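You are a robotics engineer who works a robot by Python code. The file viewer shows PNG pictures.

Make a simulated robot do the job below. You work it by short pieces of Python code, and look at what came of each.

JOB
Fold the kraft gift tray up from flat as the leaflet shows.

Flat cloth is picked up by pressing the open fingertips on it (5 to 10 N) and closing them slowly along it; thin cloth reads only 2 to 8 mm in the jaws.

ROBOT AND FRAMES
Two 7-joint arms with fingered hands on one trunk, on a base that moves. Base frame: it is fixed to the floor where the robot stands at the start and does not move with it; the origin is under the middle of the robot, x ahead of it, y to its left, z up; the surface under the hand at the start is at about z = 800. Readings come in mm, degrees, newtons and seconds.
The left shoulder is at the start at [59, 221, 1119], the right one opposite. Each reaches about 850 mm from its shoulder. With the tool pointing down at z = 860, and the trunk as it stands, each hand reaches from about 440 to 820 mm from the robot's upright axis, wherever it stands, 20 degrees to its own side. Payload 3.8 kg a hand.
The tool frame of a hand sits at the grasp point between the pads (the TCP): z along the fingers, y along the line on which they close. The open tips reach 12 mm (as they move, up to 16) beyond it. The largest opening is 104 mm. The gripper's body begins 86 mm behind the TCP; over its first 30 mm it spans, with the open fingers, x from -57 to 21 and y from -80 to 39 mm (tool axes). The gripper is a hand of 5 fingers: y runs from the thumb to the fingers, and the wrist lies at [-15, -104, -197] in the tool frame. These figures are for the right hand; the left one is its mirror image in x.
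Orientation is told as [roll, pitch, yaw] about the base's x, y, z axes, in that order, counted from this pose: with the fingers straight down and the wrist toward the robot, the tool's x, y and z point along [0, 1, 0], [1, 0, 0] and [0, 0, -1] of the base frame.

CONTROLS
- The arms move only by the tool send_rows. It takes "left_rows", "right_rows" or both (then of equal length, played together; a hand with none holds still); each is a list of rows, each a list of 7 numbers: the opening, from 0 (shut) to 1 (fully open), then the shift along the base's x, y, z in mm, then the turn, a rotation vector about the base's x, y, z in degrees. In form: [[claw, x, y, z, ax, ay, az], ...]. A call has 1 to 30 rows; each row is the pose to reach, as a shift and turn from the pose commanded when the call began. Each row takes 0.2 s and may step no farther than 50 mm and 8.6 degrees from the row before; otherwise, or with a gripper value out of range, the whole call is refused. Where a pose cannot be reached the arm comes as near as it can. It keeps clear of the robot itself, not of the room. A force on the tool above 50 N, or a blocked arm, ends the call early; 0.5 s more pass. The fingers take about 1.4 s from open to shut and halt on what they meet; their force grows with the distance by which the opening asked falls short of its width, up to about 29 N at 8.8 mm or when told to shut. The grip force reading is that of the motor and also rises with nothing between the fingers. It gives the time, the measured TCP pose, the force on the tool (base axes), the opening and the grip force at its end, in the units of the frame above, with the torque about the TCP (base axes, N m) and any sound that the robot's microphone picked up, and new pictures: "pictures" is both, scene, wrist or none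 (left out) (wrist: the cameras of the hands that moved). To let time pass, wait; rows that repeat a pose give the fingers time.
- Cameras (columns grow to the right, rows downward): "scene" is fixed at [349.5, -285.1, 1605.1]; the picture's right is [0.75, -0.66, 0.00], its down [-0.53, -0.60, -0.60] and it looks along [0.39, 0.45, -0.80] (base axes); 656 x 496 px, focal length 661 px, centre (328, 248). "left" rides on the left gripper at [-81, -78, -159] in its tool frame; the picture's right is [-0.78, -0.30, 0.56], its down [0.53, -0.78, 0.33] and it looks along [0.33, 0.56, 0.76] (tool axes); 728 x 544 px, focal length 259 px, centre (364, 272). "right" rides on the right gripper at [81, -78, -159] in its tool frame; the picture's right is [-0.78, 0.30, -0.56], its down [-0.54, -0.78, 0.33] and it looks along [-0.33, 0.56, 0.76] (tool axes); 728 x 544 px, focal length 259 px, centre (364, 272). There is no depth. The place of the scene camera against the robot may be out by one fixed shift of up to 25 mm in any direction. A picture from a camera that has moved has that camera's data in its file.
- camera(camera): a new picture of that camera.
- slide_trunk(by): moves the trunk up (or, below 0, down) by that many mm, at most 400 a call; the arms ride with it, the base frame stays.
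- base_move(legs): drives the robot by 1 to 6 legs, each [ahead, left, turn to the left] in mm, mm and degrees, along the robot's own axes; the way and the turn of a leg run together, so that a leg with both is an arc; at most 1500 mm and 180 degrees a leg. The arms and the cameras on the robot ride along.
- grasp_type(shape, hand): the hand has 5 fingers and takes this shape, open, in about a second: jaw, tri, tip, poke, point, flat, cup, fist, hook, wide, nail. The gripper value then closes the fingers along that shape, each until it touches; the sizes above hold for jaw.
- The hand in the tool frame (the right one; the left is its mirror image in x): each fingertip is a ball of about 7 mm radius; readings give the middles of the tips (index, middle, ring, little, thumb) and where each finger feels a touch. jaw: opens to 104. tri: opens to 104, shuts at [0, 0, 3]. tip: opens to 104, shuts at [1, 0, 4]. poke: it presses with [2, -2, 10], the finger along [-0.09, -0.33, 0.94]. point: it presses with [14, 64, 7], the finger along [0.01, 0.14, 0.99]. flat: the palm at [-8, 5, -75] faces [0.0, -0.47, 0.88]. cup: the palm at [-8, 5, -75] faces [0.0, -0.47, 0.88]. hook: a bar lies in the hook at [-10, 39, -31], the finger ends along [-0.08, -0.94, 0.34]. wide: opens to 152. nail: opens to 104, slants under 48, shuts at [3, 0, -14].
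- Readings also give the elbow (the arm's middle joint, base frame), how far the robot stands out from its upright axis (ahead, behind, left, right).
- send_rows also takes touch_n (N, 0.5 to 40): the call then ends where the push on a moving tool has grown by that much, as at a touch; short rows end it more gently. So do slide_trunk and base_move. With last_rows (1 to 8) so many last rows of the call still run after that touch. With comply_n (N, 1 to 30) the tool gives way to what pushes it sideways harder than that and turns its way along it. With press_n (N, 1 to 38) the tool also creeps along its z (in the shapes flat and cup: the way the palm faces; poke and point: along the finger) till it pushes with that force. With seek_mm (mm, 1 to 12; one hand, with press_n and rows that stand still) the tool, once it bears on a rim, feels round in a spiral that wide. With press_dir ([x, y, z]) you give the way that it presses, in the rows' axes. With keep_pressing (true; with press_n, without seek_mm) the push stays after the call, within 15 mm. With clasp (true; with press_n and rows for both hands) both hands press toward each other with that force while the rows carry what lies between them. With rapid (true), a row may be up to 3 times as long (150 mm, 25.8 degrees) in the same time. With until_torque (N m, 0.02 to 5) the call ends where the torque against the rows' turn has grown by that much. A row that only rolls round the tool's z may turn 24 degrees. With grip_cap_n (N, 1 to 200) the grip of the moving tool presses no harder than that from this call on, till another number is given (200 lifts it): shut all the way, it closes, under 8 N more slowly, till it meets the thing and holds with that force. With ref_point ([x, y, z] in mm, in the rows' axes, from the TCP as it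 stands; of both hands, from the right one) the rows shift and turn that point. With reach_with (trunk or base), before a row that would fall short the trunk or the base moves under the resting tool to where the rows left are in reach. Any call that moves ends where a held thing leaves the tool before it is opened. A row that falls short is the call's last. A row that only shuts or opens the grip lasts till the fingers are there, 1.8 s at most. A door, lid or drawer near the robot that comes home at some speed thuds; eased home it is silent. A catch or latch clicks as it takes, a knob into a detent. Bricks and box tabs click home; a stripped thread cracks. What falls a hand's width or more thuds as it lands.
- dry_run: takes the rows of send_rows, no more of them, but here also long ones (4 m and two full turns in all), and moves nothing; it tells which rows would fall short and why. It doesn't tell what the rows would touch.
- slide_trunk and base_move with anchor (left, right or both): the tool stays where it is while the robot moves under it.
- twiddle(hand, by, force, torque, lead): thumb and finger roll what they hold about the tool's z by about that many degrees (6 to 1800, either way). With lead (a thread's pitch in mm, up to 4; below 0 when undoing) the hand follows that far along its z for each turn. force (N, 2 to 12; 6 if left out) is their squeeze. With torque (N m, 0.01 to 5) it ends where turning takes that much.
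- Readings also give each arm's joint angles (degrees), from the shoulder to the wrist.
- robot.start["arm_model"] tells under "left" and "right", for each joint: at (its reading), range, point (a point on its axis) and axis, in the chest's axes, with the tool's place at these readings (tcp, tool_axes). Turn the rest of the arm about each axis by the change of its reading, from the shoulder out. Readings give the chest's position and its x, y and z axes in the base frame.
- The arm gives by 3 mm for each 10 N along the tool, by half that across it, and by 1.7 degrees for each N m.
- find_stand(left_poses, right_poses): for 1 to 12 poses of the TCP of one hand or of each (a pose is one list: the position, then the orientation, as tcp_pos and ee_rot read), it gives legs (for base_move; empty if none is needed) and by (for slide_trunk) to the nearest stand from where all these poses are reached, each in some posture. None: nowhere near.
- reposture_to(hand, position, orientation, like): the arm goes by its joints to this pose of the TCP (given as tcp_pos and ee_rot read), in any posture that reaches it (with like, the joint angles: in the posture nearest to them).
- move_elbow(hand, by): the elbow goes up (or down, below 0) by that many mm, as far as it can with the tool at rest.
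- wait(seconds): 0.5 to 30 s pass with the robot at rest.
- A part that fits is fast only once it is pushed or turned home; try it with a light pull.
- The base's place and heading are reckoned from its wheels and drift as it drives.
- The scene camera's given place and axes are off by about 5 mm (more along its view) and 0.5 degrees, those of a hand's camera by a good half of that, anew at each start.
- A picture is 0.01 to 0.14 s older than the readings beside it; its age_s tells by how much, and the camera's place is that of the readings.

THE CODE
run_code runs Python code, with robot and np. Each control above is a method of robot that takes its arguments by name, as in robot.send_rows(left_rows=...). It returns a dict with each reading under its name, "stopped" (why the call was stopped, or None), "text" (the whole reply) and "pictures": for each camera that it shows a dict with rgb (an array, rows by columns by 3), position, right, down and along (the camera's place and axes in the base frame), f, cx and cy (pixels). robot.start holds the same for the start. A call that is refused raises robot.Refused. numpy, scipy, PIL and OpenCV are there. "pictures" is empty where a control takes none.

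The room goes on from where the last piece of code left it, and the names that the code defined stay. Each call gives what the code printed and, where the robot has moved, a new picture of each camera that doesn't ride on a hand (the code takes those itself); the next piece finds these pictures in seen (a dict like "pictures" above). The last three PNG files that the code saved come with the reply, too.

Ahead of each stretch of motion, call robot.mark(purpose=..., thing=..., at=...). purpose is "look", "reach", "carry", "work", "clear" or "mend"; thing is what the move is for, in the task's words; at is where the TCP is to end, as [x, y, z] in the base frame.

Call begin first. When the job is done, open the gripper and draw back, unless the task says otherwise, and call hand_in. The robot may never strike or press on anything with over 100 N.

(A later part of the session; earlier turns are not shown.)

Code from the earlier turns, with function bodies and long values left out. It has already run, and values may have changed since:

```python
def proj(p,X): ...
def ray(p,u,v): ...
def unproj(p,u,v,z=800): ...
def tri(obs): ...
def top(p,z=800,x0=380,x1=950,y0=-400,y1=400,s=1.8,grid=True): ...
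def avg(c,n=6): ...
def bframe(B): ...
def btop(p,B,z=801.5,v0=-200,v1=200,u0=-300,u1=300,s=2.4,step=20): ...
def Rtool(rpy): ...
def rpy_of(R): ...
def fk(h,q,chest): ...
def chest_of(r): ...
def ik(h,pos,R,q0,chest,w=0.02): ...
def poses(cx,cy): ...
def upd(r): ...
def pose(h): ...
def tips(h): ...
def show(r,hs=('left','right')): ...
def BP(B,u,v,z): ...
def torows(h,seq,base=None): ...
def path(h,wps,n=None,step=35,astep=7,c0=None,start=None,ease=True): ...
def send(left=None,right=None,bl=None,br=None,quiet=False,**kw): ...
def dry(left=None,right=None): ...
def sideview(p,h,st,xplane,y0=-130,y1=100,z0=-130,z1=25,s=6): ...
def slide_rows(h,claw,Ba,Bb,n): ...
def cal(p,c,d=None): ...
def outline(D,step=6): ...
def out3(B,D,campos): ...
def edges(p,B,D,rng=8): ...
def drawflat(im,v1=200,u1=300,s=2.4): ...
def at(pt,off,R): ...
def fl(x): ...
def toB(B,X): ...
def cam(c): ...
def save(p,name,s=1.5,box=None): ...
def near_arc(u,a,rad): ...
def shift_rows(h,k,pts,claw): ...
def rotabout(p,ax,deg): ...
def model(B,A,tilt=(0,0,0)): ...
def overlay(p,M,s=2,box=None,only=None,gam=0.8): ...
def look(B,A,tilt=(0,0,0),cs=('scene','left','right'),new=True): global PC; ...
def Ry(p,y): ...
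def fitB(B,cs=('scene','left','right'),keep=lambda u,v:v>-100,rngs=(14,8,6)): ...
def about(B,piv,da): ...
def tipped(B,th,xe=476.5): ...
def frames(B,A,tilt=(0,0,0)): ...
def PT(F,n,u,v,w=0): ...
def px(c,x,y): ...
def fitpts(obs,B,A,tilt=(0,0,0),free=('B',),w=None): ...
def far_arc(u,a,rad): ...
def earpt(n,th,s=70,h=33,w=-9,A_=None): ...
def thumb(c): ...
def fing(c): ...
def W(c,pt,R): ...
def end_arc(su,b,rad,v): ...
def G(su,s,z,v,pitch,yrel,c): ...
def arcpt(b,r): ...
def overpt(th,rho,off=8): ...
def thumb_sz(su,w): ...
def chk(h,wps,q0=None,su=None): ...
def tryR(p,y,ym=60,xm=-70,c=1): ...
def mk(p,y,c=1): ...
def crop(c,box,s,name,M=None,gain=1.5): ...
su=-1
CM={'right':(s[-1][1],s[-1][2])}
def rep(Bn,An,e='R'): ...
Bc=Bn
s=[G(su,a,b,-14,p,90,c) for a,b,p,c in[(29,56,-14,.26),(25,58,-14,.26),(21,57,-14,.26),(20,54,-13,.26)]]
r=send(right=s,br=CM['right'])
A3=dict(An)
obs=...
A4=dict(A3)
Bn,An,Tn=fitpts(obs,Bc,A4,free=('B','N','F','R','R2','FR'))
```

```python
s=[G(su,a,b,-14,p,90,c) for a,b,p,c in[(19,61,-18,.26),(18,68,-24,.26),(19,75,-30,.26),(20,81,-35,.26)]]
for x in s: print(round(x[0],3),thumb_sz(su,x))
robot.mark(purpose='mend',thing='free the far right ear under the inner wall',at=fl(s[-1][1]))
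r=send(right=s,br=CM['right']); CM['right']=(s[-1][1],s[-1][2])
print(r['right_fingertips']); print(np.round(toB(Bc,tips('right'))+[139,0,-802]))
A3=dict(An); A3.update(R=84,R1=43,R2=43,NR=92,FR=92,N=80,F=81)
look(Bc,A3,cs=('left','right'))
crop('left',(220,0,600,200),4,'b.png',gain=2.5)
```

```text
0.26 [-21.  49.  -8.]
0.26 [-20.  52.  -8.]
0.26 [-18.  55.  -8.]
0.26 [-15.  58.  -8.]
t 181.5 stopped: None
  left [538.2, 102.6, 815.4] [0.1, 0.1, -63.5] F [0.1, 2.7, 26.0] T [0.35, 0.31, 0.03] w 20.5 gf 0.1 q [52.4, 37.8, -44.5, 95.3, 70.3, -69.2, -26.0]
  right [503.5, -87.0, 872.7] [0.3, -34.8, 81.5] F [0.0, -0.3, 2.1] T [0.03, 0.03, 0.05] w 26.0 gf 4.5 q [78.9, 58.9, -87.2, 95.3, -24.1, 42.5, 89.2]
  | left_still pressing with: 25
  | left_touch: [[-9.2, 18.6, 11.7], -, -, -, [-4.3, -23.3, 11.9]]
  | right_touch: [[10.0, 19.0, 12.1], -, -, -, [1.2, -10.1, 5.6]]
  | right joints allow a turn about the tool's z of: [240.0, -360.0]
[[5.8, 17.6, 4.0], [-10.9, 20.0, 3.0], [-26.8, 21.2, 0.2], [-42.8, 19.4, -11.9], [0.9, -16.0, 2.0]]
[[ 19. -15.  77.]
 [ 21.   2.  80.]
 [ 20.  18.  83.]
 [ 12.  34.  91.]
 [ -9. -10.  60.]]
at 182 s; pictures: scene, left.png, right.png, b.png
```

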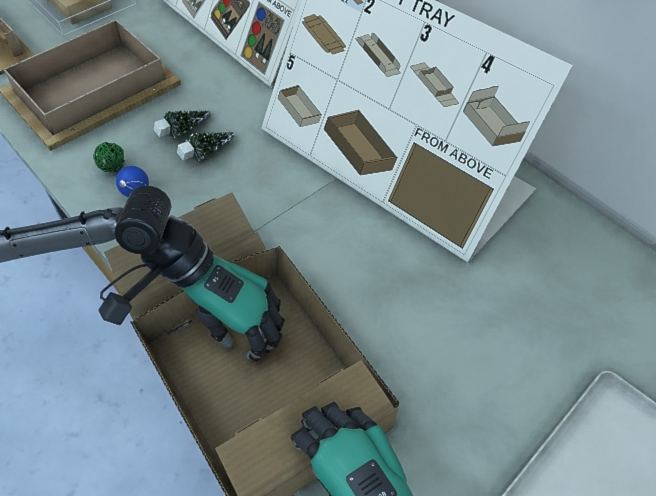

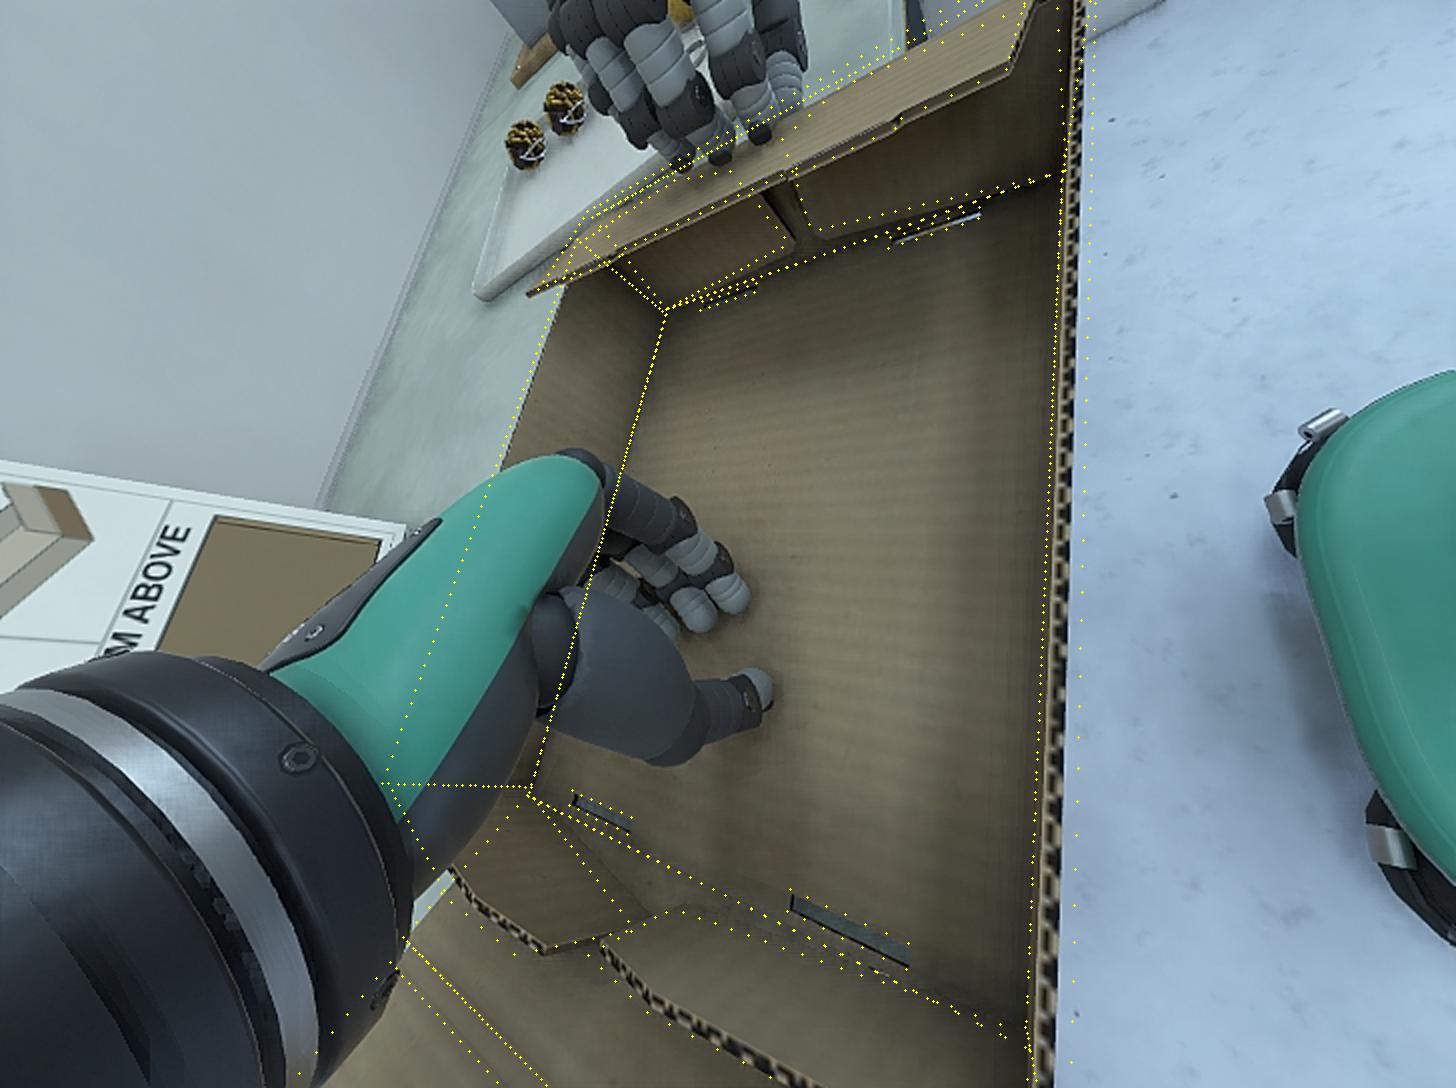

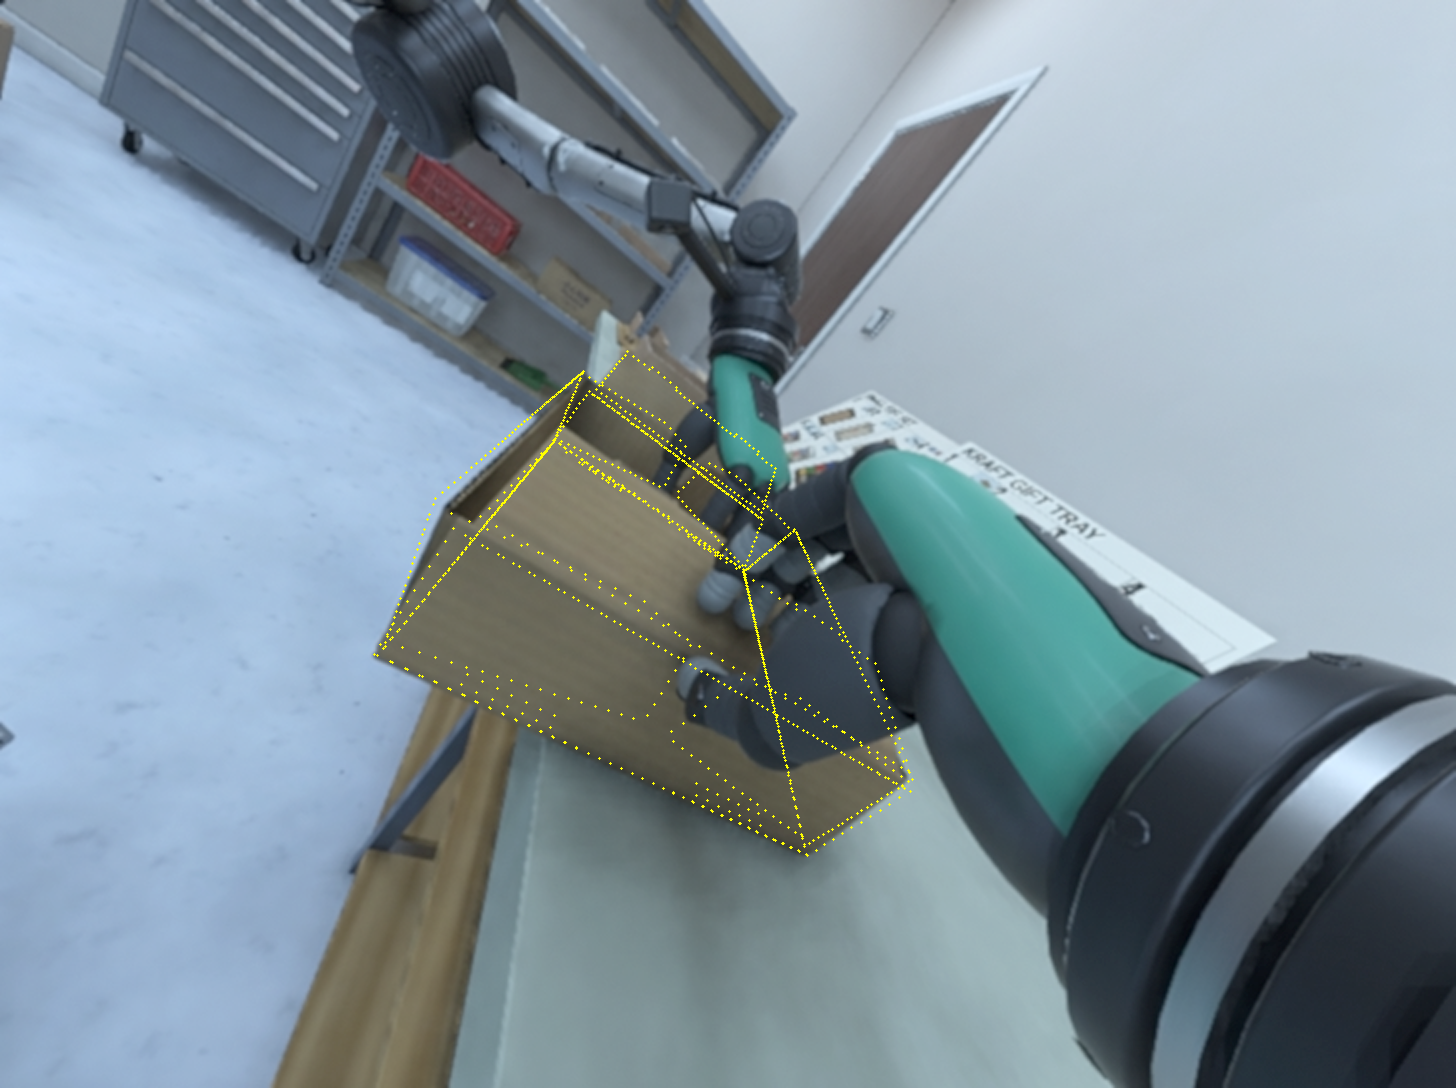

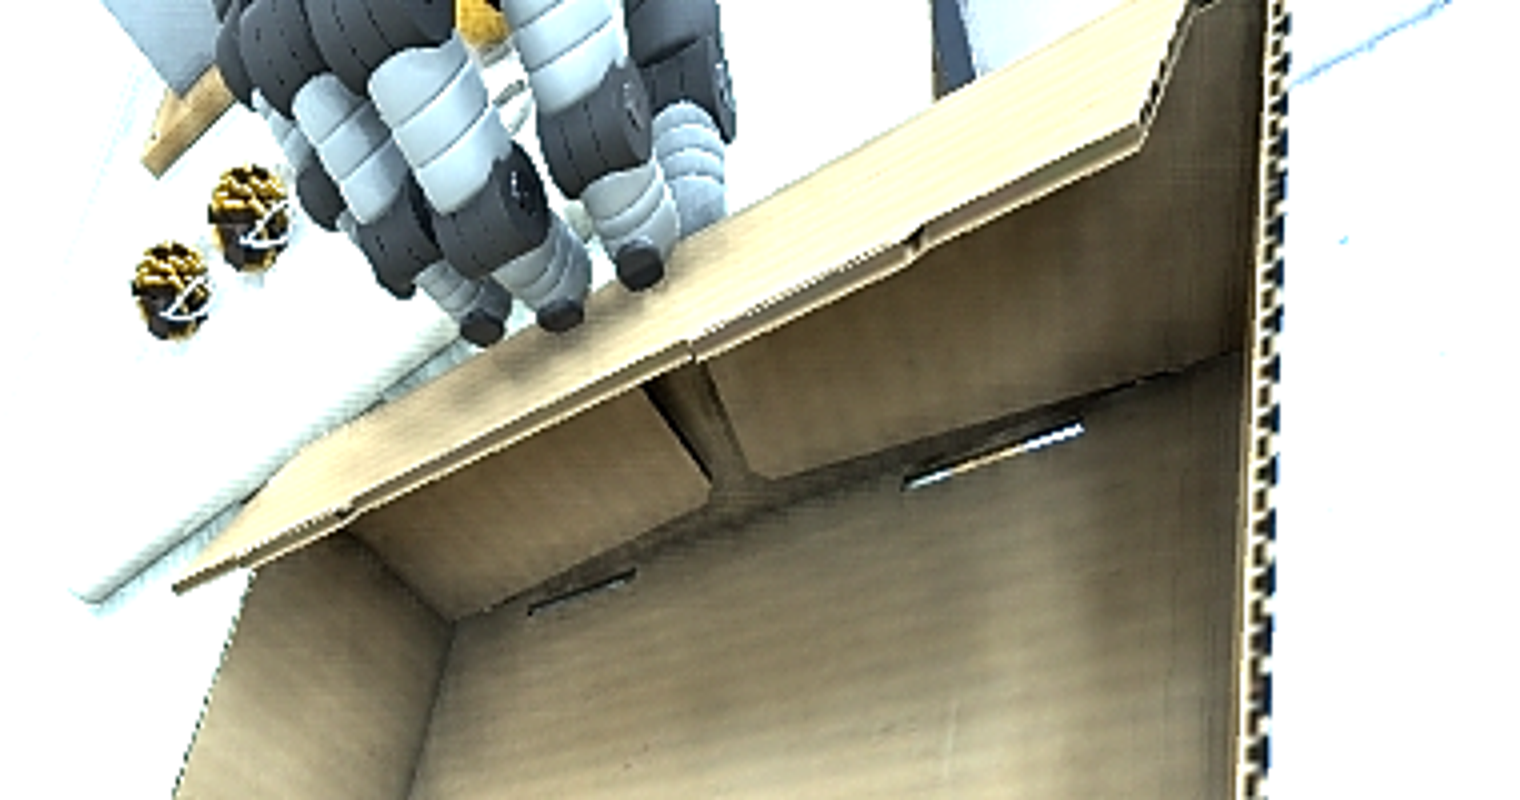

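```python
s=[G(su,a,b,-14,p,90,c) for a,b,p,c in[(24,90,-39,.34),(29,93,-40,.41),(32,87,-37,.41),(33,80,-33,.38),(33,72,-29,.35),(33,65,-24.5,.32),(32,58,-20,.29),(31,51,-14.5,.26),(28,44,-9,.23)]]
for x in s: print(round(x[0],3),thumb_sz(su,x))
robot.mark(purpose='work',thing='fold the right inner wall over the ears',at=fl(s[-1][1]))
r=send(right=s,br=CM['right']); CM['right']=(s[-1][1],s[-1][2]) if r['stopped'] is None else pose('right')
print(r['right_fingertips']); print(np.round(toB(Bc,tips('right'))+[139,0,-802]))
A3=dict(An); A3.update(R=89,R1=68,R2=68,NR=92,FR=92,N=86,F=86)
look(Bc,A3)
```

```text
0.34 [-16.  60.  -8.]
0.41 [-16.  57.  -8.]
0.41 [-14.  54.  -8.]
0.38 [-13.  52.  -8.]
0.35 [-12.  48.  -8.]
0.32 [-11.  46.  -8.]
0.29 [-10.  44.  -8.]
0.26 [-10.  42.  -8.]
0.23 [-10.  39.  -8.]
t 184.2 stopped: None
  left [537.3, 100.6, 815.1] [0.1, 0.2, -63.5] F [-2.1, 3.4, 24.8] T [0.2, 0.28, 0.03] w 22.3 gf 0.1 q [52.6, 38.0, -44.5, 95.7, 70.3, -69.5, -25.7]
  right [504.4, -77.9, 848.6] [-0.3, -9.2, 81.7] F [0.1, 0.9, 4.9] T [0.14, -0.06, 0.06] w 33.3 gf 4.8 q [103.7, 49.6, -110.0, 97.9, -50.2, 38.9, 122.1]
  | left_still pressing with: 25
  | left_touch: [[-10.8, 20.0, 11.9], -, -, -, [-2.9, -22.5, 12.0]]
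  | right_touch: [[5.8, 19.5, 6.7], [-14.1, 21.9, 11.1], [-29.3, 17.2, 5.4], -, [-1.0, -13.4, 2.8]]
  | right joints allow a turn about the tool's z of: [30.0, -320.0]
[[5.7, 23.9, 3.1], [-11.5, 23.0, 3.0], [-26.8, 21.2, 0.2], [-42.8, 24.0, -12.2], [-0.4, -20.2, 2.1]]
[[ 36. -15.  47.]
 [ 35.   2.  47.]
 [ 33.  18.  50.]
 [ 33.  33.  63.]
 [ -8.  -9.  41.]]
at 184 s; pictures: scene, scene.png, left.png, right.png
```

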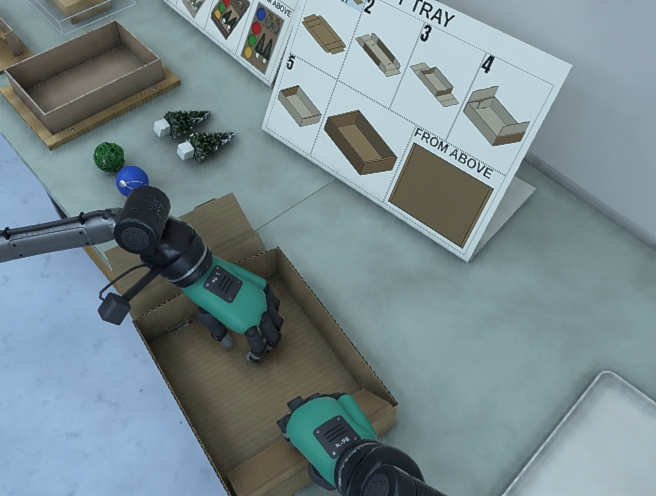

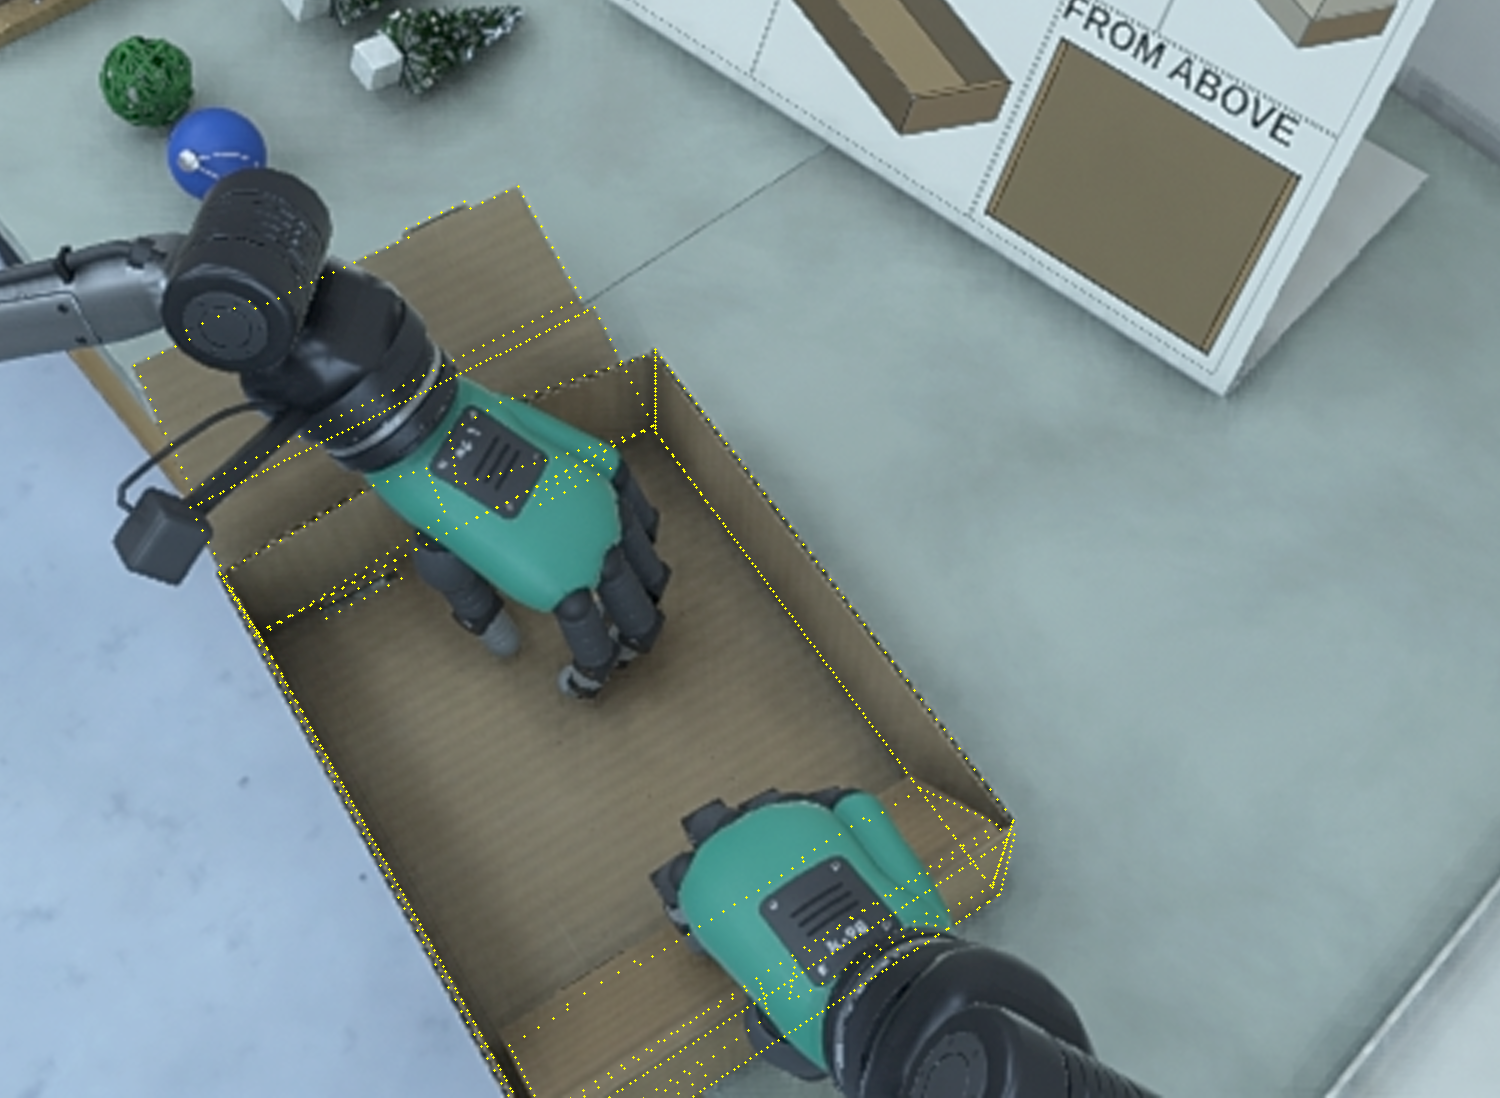

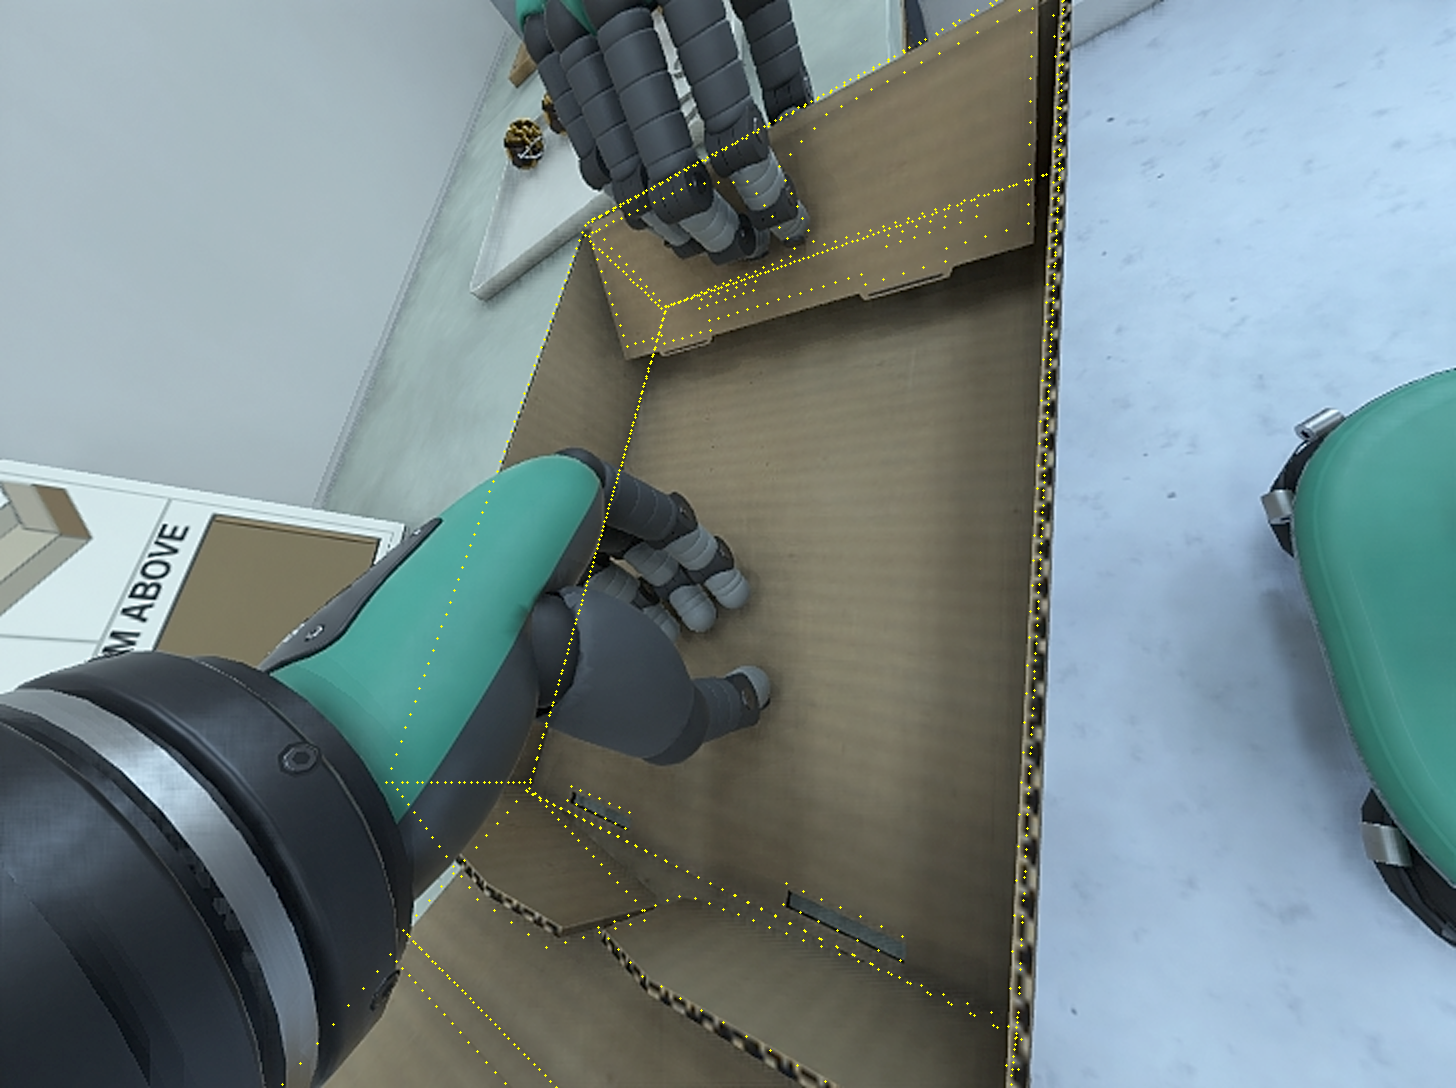

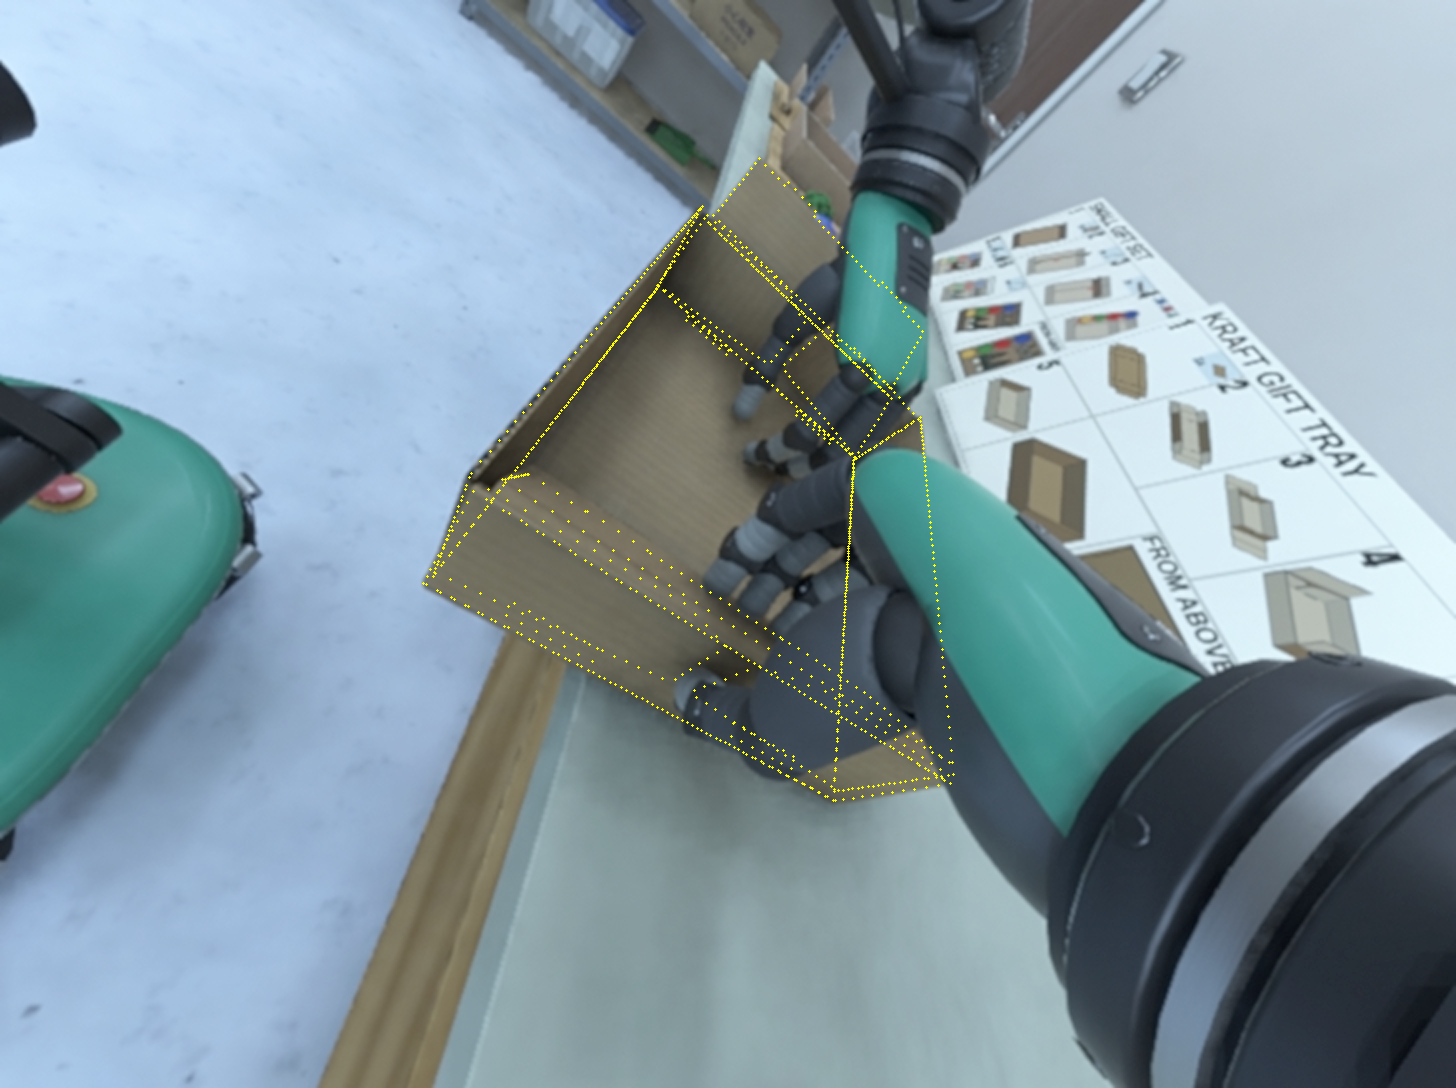

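```python
s=[G(su,a,b,-14,p,90,c) for a,b,p,c in[(24,38,-5,.185),(20,33,-2,.14),(16,29,0,.095),(13,27,0,.05),(10,26,0,0),(10,26,0,0),(10,26,0,0)]]
for x in s: print(round(x[0],3),thumb_sz(su,x))
robot.mark(purpose='work',thing='press the right inner wall home, tabs into their slots',at=fl(s[-1][1]))
r=send(right=s,br=CM['right']); CM['right']=(s[-1][1],s[-1][2]) if r['stopped'] is None else pose('right')
print(r['right_fingertips']); print(np.round(toB(Bc,tips('right'))+[139,0,-802]))
A3=dict(An); A3.update(R=90,R1=90,R2=90,NR=90,FR=90,N=87,F=87)
look(Bc,A3,cs=('left','right'))
crop('left',(250,0,570,200),5,'b.png',gain=2.2)
```

```text
0.185 [-10.  36.  -8.]
0.14 [-9. 33. -8.]
0.095 [-8. 30. -8.]
0.05 [-7. 28. -8.]
0 [-4. 27. -8.]
0 [-4. 27. -8.]
0 [-4. 27. -8.]
t 186.1 stopped: None
  left [537.3, 100.8, 814.8] [0.1, 0.1, -63.5] F [-2.8, 2.0, 24.2] T [0.28, 0.26, -0.03] w 25.2 gf 0.2 q [52.5, 38.0, -44.4, 95.6, 70.5, -69.4, -25.9]
  right [504.8, -81.2, 833.3] [-0.2, -0.2, 81.7] F [-0.4, 3.7, 5.9] T [0.1, -0.07, 0.05] w 24.7 gf 13.0 q [108.6, 44.6, -115.8, 96.9, -57.0, 40.6, 131.2]
  | left_mean force: [-2.11, 2.77, 25.16]
  | left_still pressing with: 25
  | left_touch: [[-10.2, 19.3, 11.8], [6.9, 17.3, 12.4], -, -, [-4.0, -21.4, 12.3]]
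  | right_mean force: [0.3, 2.91, 6.25]
  | right_touch: [[6.4, 14.4, 4.3], [-11.9, 15.6, 5.0], [-27.6, 14.0, 2.4], -, [0.4, -7.4, 2.7]]
  | right joints allow a turn about the tool's z of: [20.0, -320.0]
[[6.6, 19.3, 3.4], [-11.5, 19.4, 2.7], [-27.3, 19.0, 0.1], [-42.3, 16.8, -11.0], [0.6, -13.8, 2.3]]
[[ 28. -15.  28.]
 [ 28.   3.  29.]
 [ 28.  19.  31.]
 [ 25.  34.  43.]
 [ -5.  -9.  29.]]
at 186 s; pictures: scene, left.png, right.png, b.png
```

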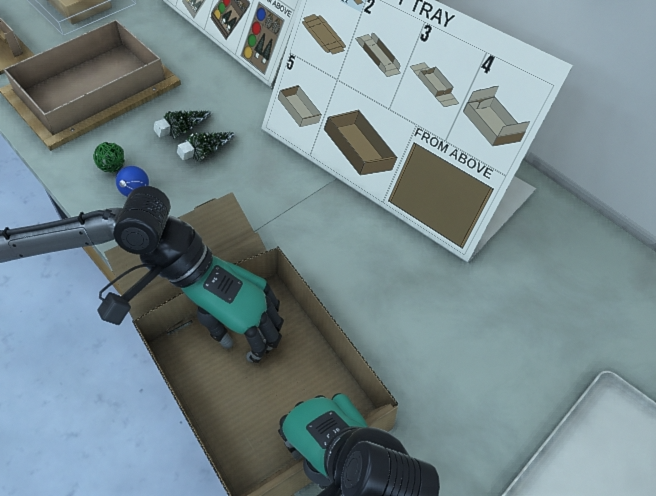

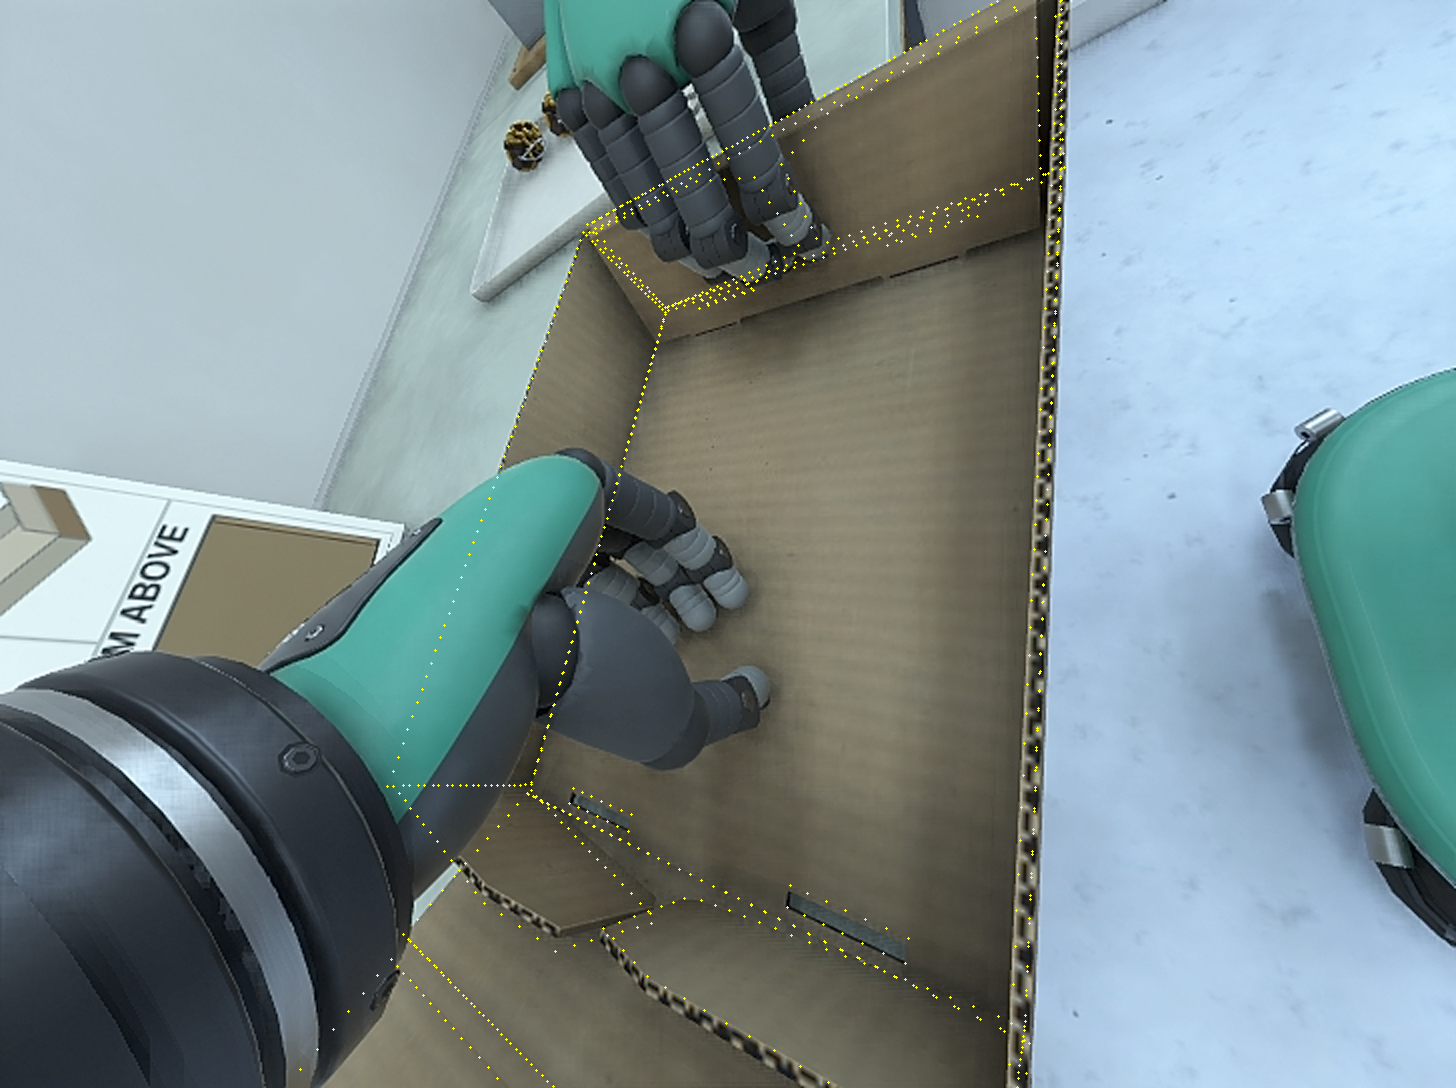

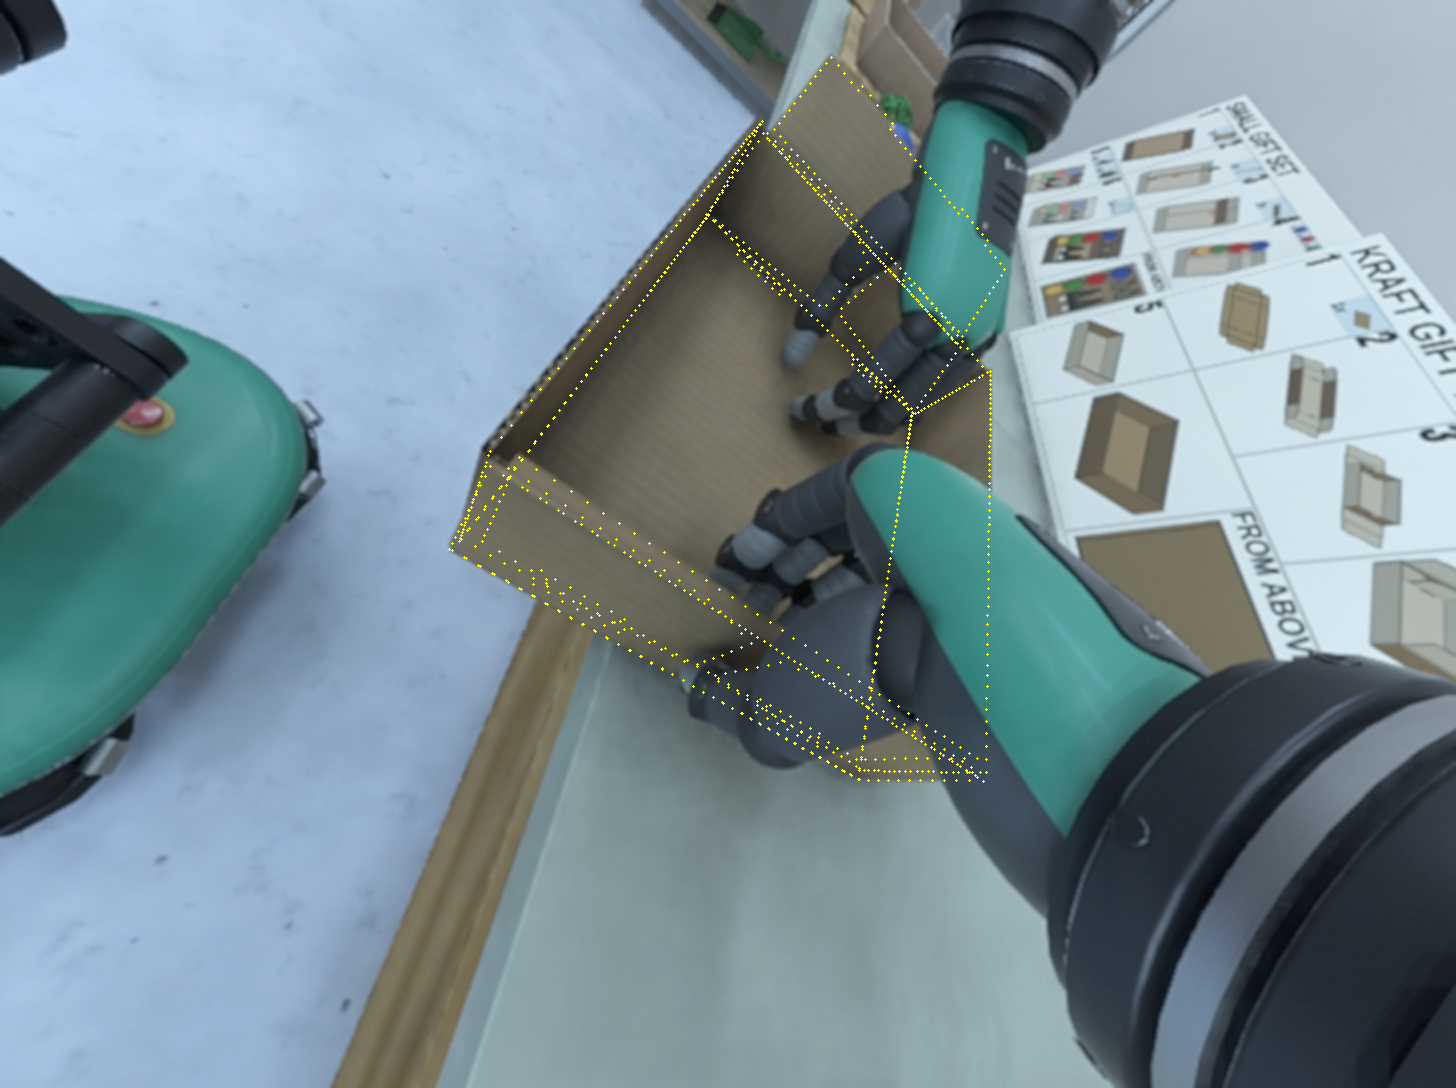

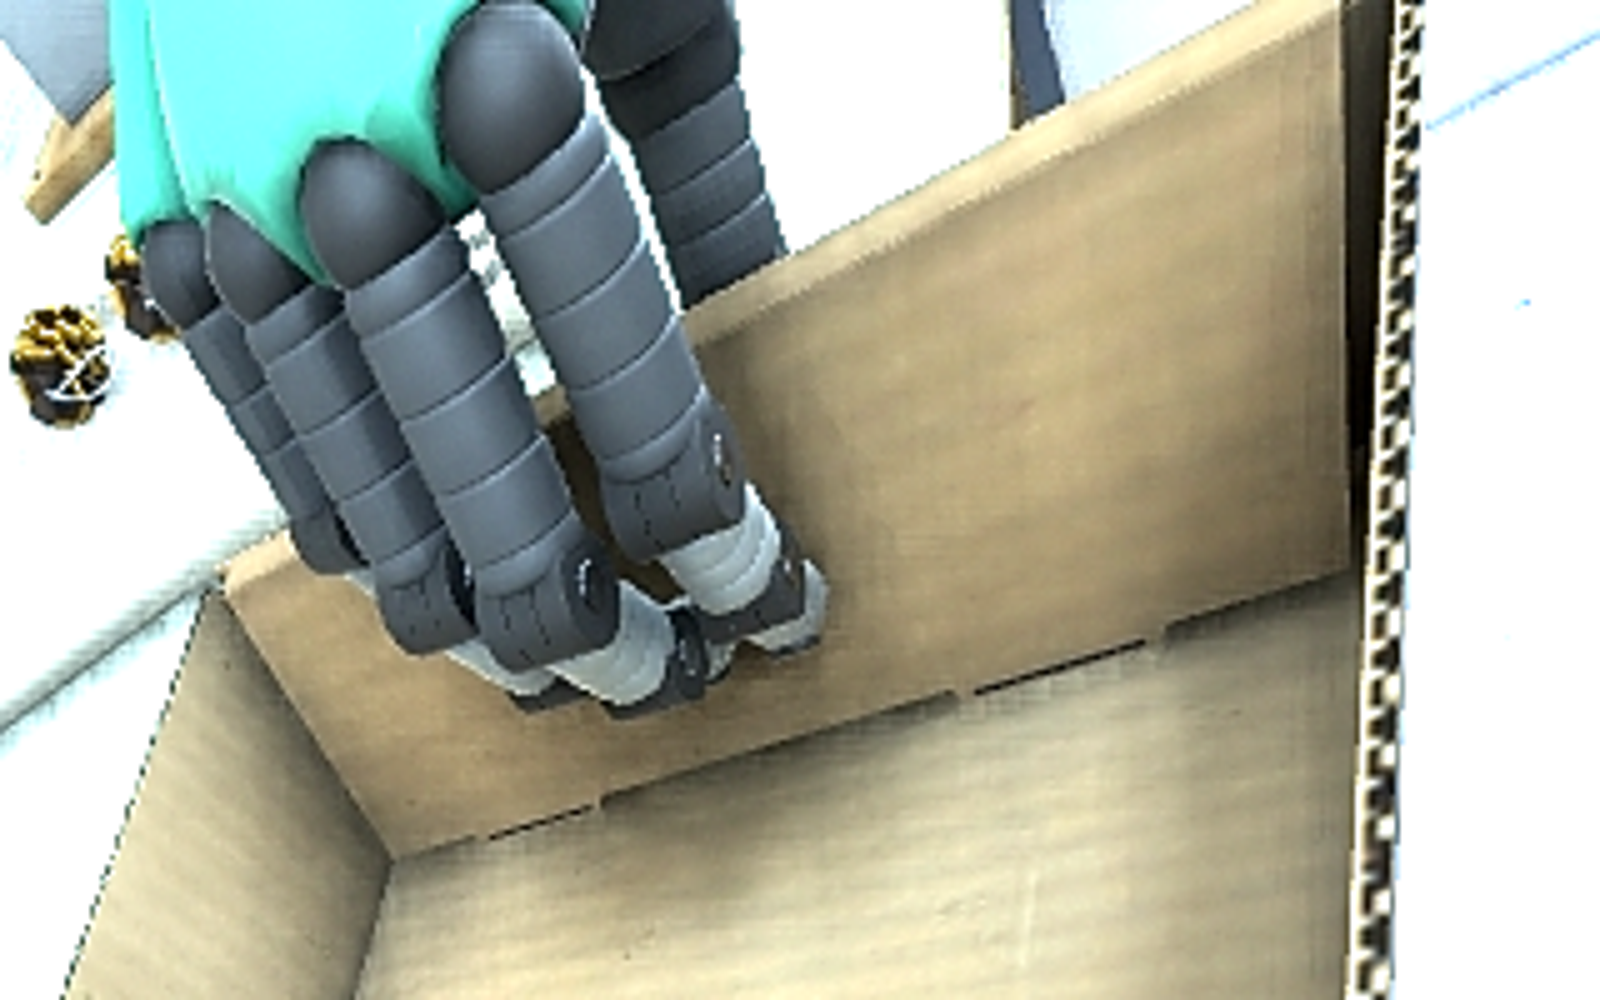

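```python
r=upd(robot.wait(seconds=0.5)); show(r,('right',)); print(r['right_fingertips'])
obs=[('left','R2',-269,95.4,657,342),('left','R2',-269,-95.4,1040,228),
('right','N',-135,-164.2,484,448),('right','N',135,-164.2,760,121),('right','R',-139,-102.5,451,549),('right','R',-202,-102.5,484,461),('right','R',-139,102.5,858,779),('right','R2',-209,-98.5,520,457),('right','F',135,164.2,990,371),
('left','floor',132,-36,788,898),('left','floor',132,-73,905,953)]
A4=dict(A3); A4.update(R1=90,R2=70)
Bn,An,Tn=fitpts(obs,Bc,A4,free=('B','N','F','R','R1','R2'))
rep(Bn,An)
crop('right',(210,200,350,300),8,'a.png',gain=1.5)
look(Bn,An,cs=('left',))
```

```text
t 186.6 stopped: None
  right [504.9, -81.5, 833.3] [-0.2, -0.2, 81.7] F [0.1, 1.8, 5.7] T [0.14, -0.06, 0.08] w 23.6 gf 17.8 q [108.6, 44.6, -115.8, 96.9, -57.0, 40.6, 131.2]
  | left_mean force: [-1.79, 3.3, 24.15]
  | left_still pressing with: 25
  | left_touch: [[-9.3, 19.8, 11.9], -, -, -, [-3.6, -21.8, 11.4]]
  | right_mean force: [0.04, 2.37, 6.7]
  | right_touch: [[5.9, 13.9, 5.0], [-12.3, 15.0, 6.3], [-27.1, 12.9, 2.0], -, [0.4, -7.8, 2.0]]
[[6.6, 19.3, 3.4], [-11.5, 19.4, 2.7], [-27.0, 17.4, 0.1], [-42.3, 16.8, -11.0], [0.3, -13.5, 2.2]]
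B [531.6  46.8  -8.4] A {'N': 86.2, 'F': 87.1, 'FR': 90.0, 'NR': 90.0, 'FL': 79.0, 'NL': 86.0, 'L': 37.5, 'R': 91.1, 'R1': 110.2, 'R2': 45.3} tilt [0 0 0] rms 0.43 max 1.4
NR [[4.0, -106.0, 60.0], [4.0, -32.0, 60.0], [4.0, -7.0, 51.0], [4.0, -7.0, 11.0]]
FR [[4.0, 105.0, 61.0], [4.0, 31.0, 59.0], [4.0, 7.0, 50.0], [4.0, 7.0, 9.0]]
h1 [1.0, 0.0, 63.0] h2,tip [[8.0, 0.0, 60.0], [32.0, 0.0, 5.0]] theta 156.7
at 187 s; pictures: scene, a.png, left.png
```

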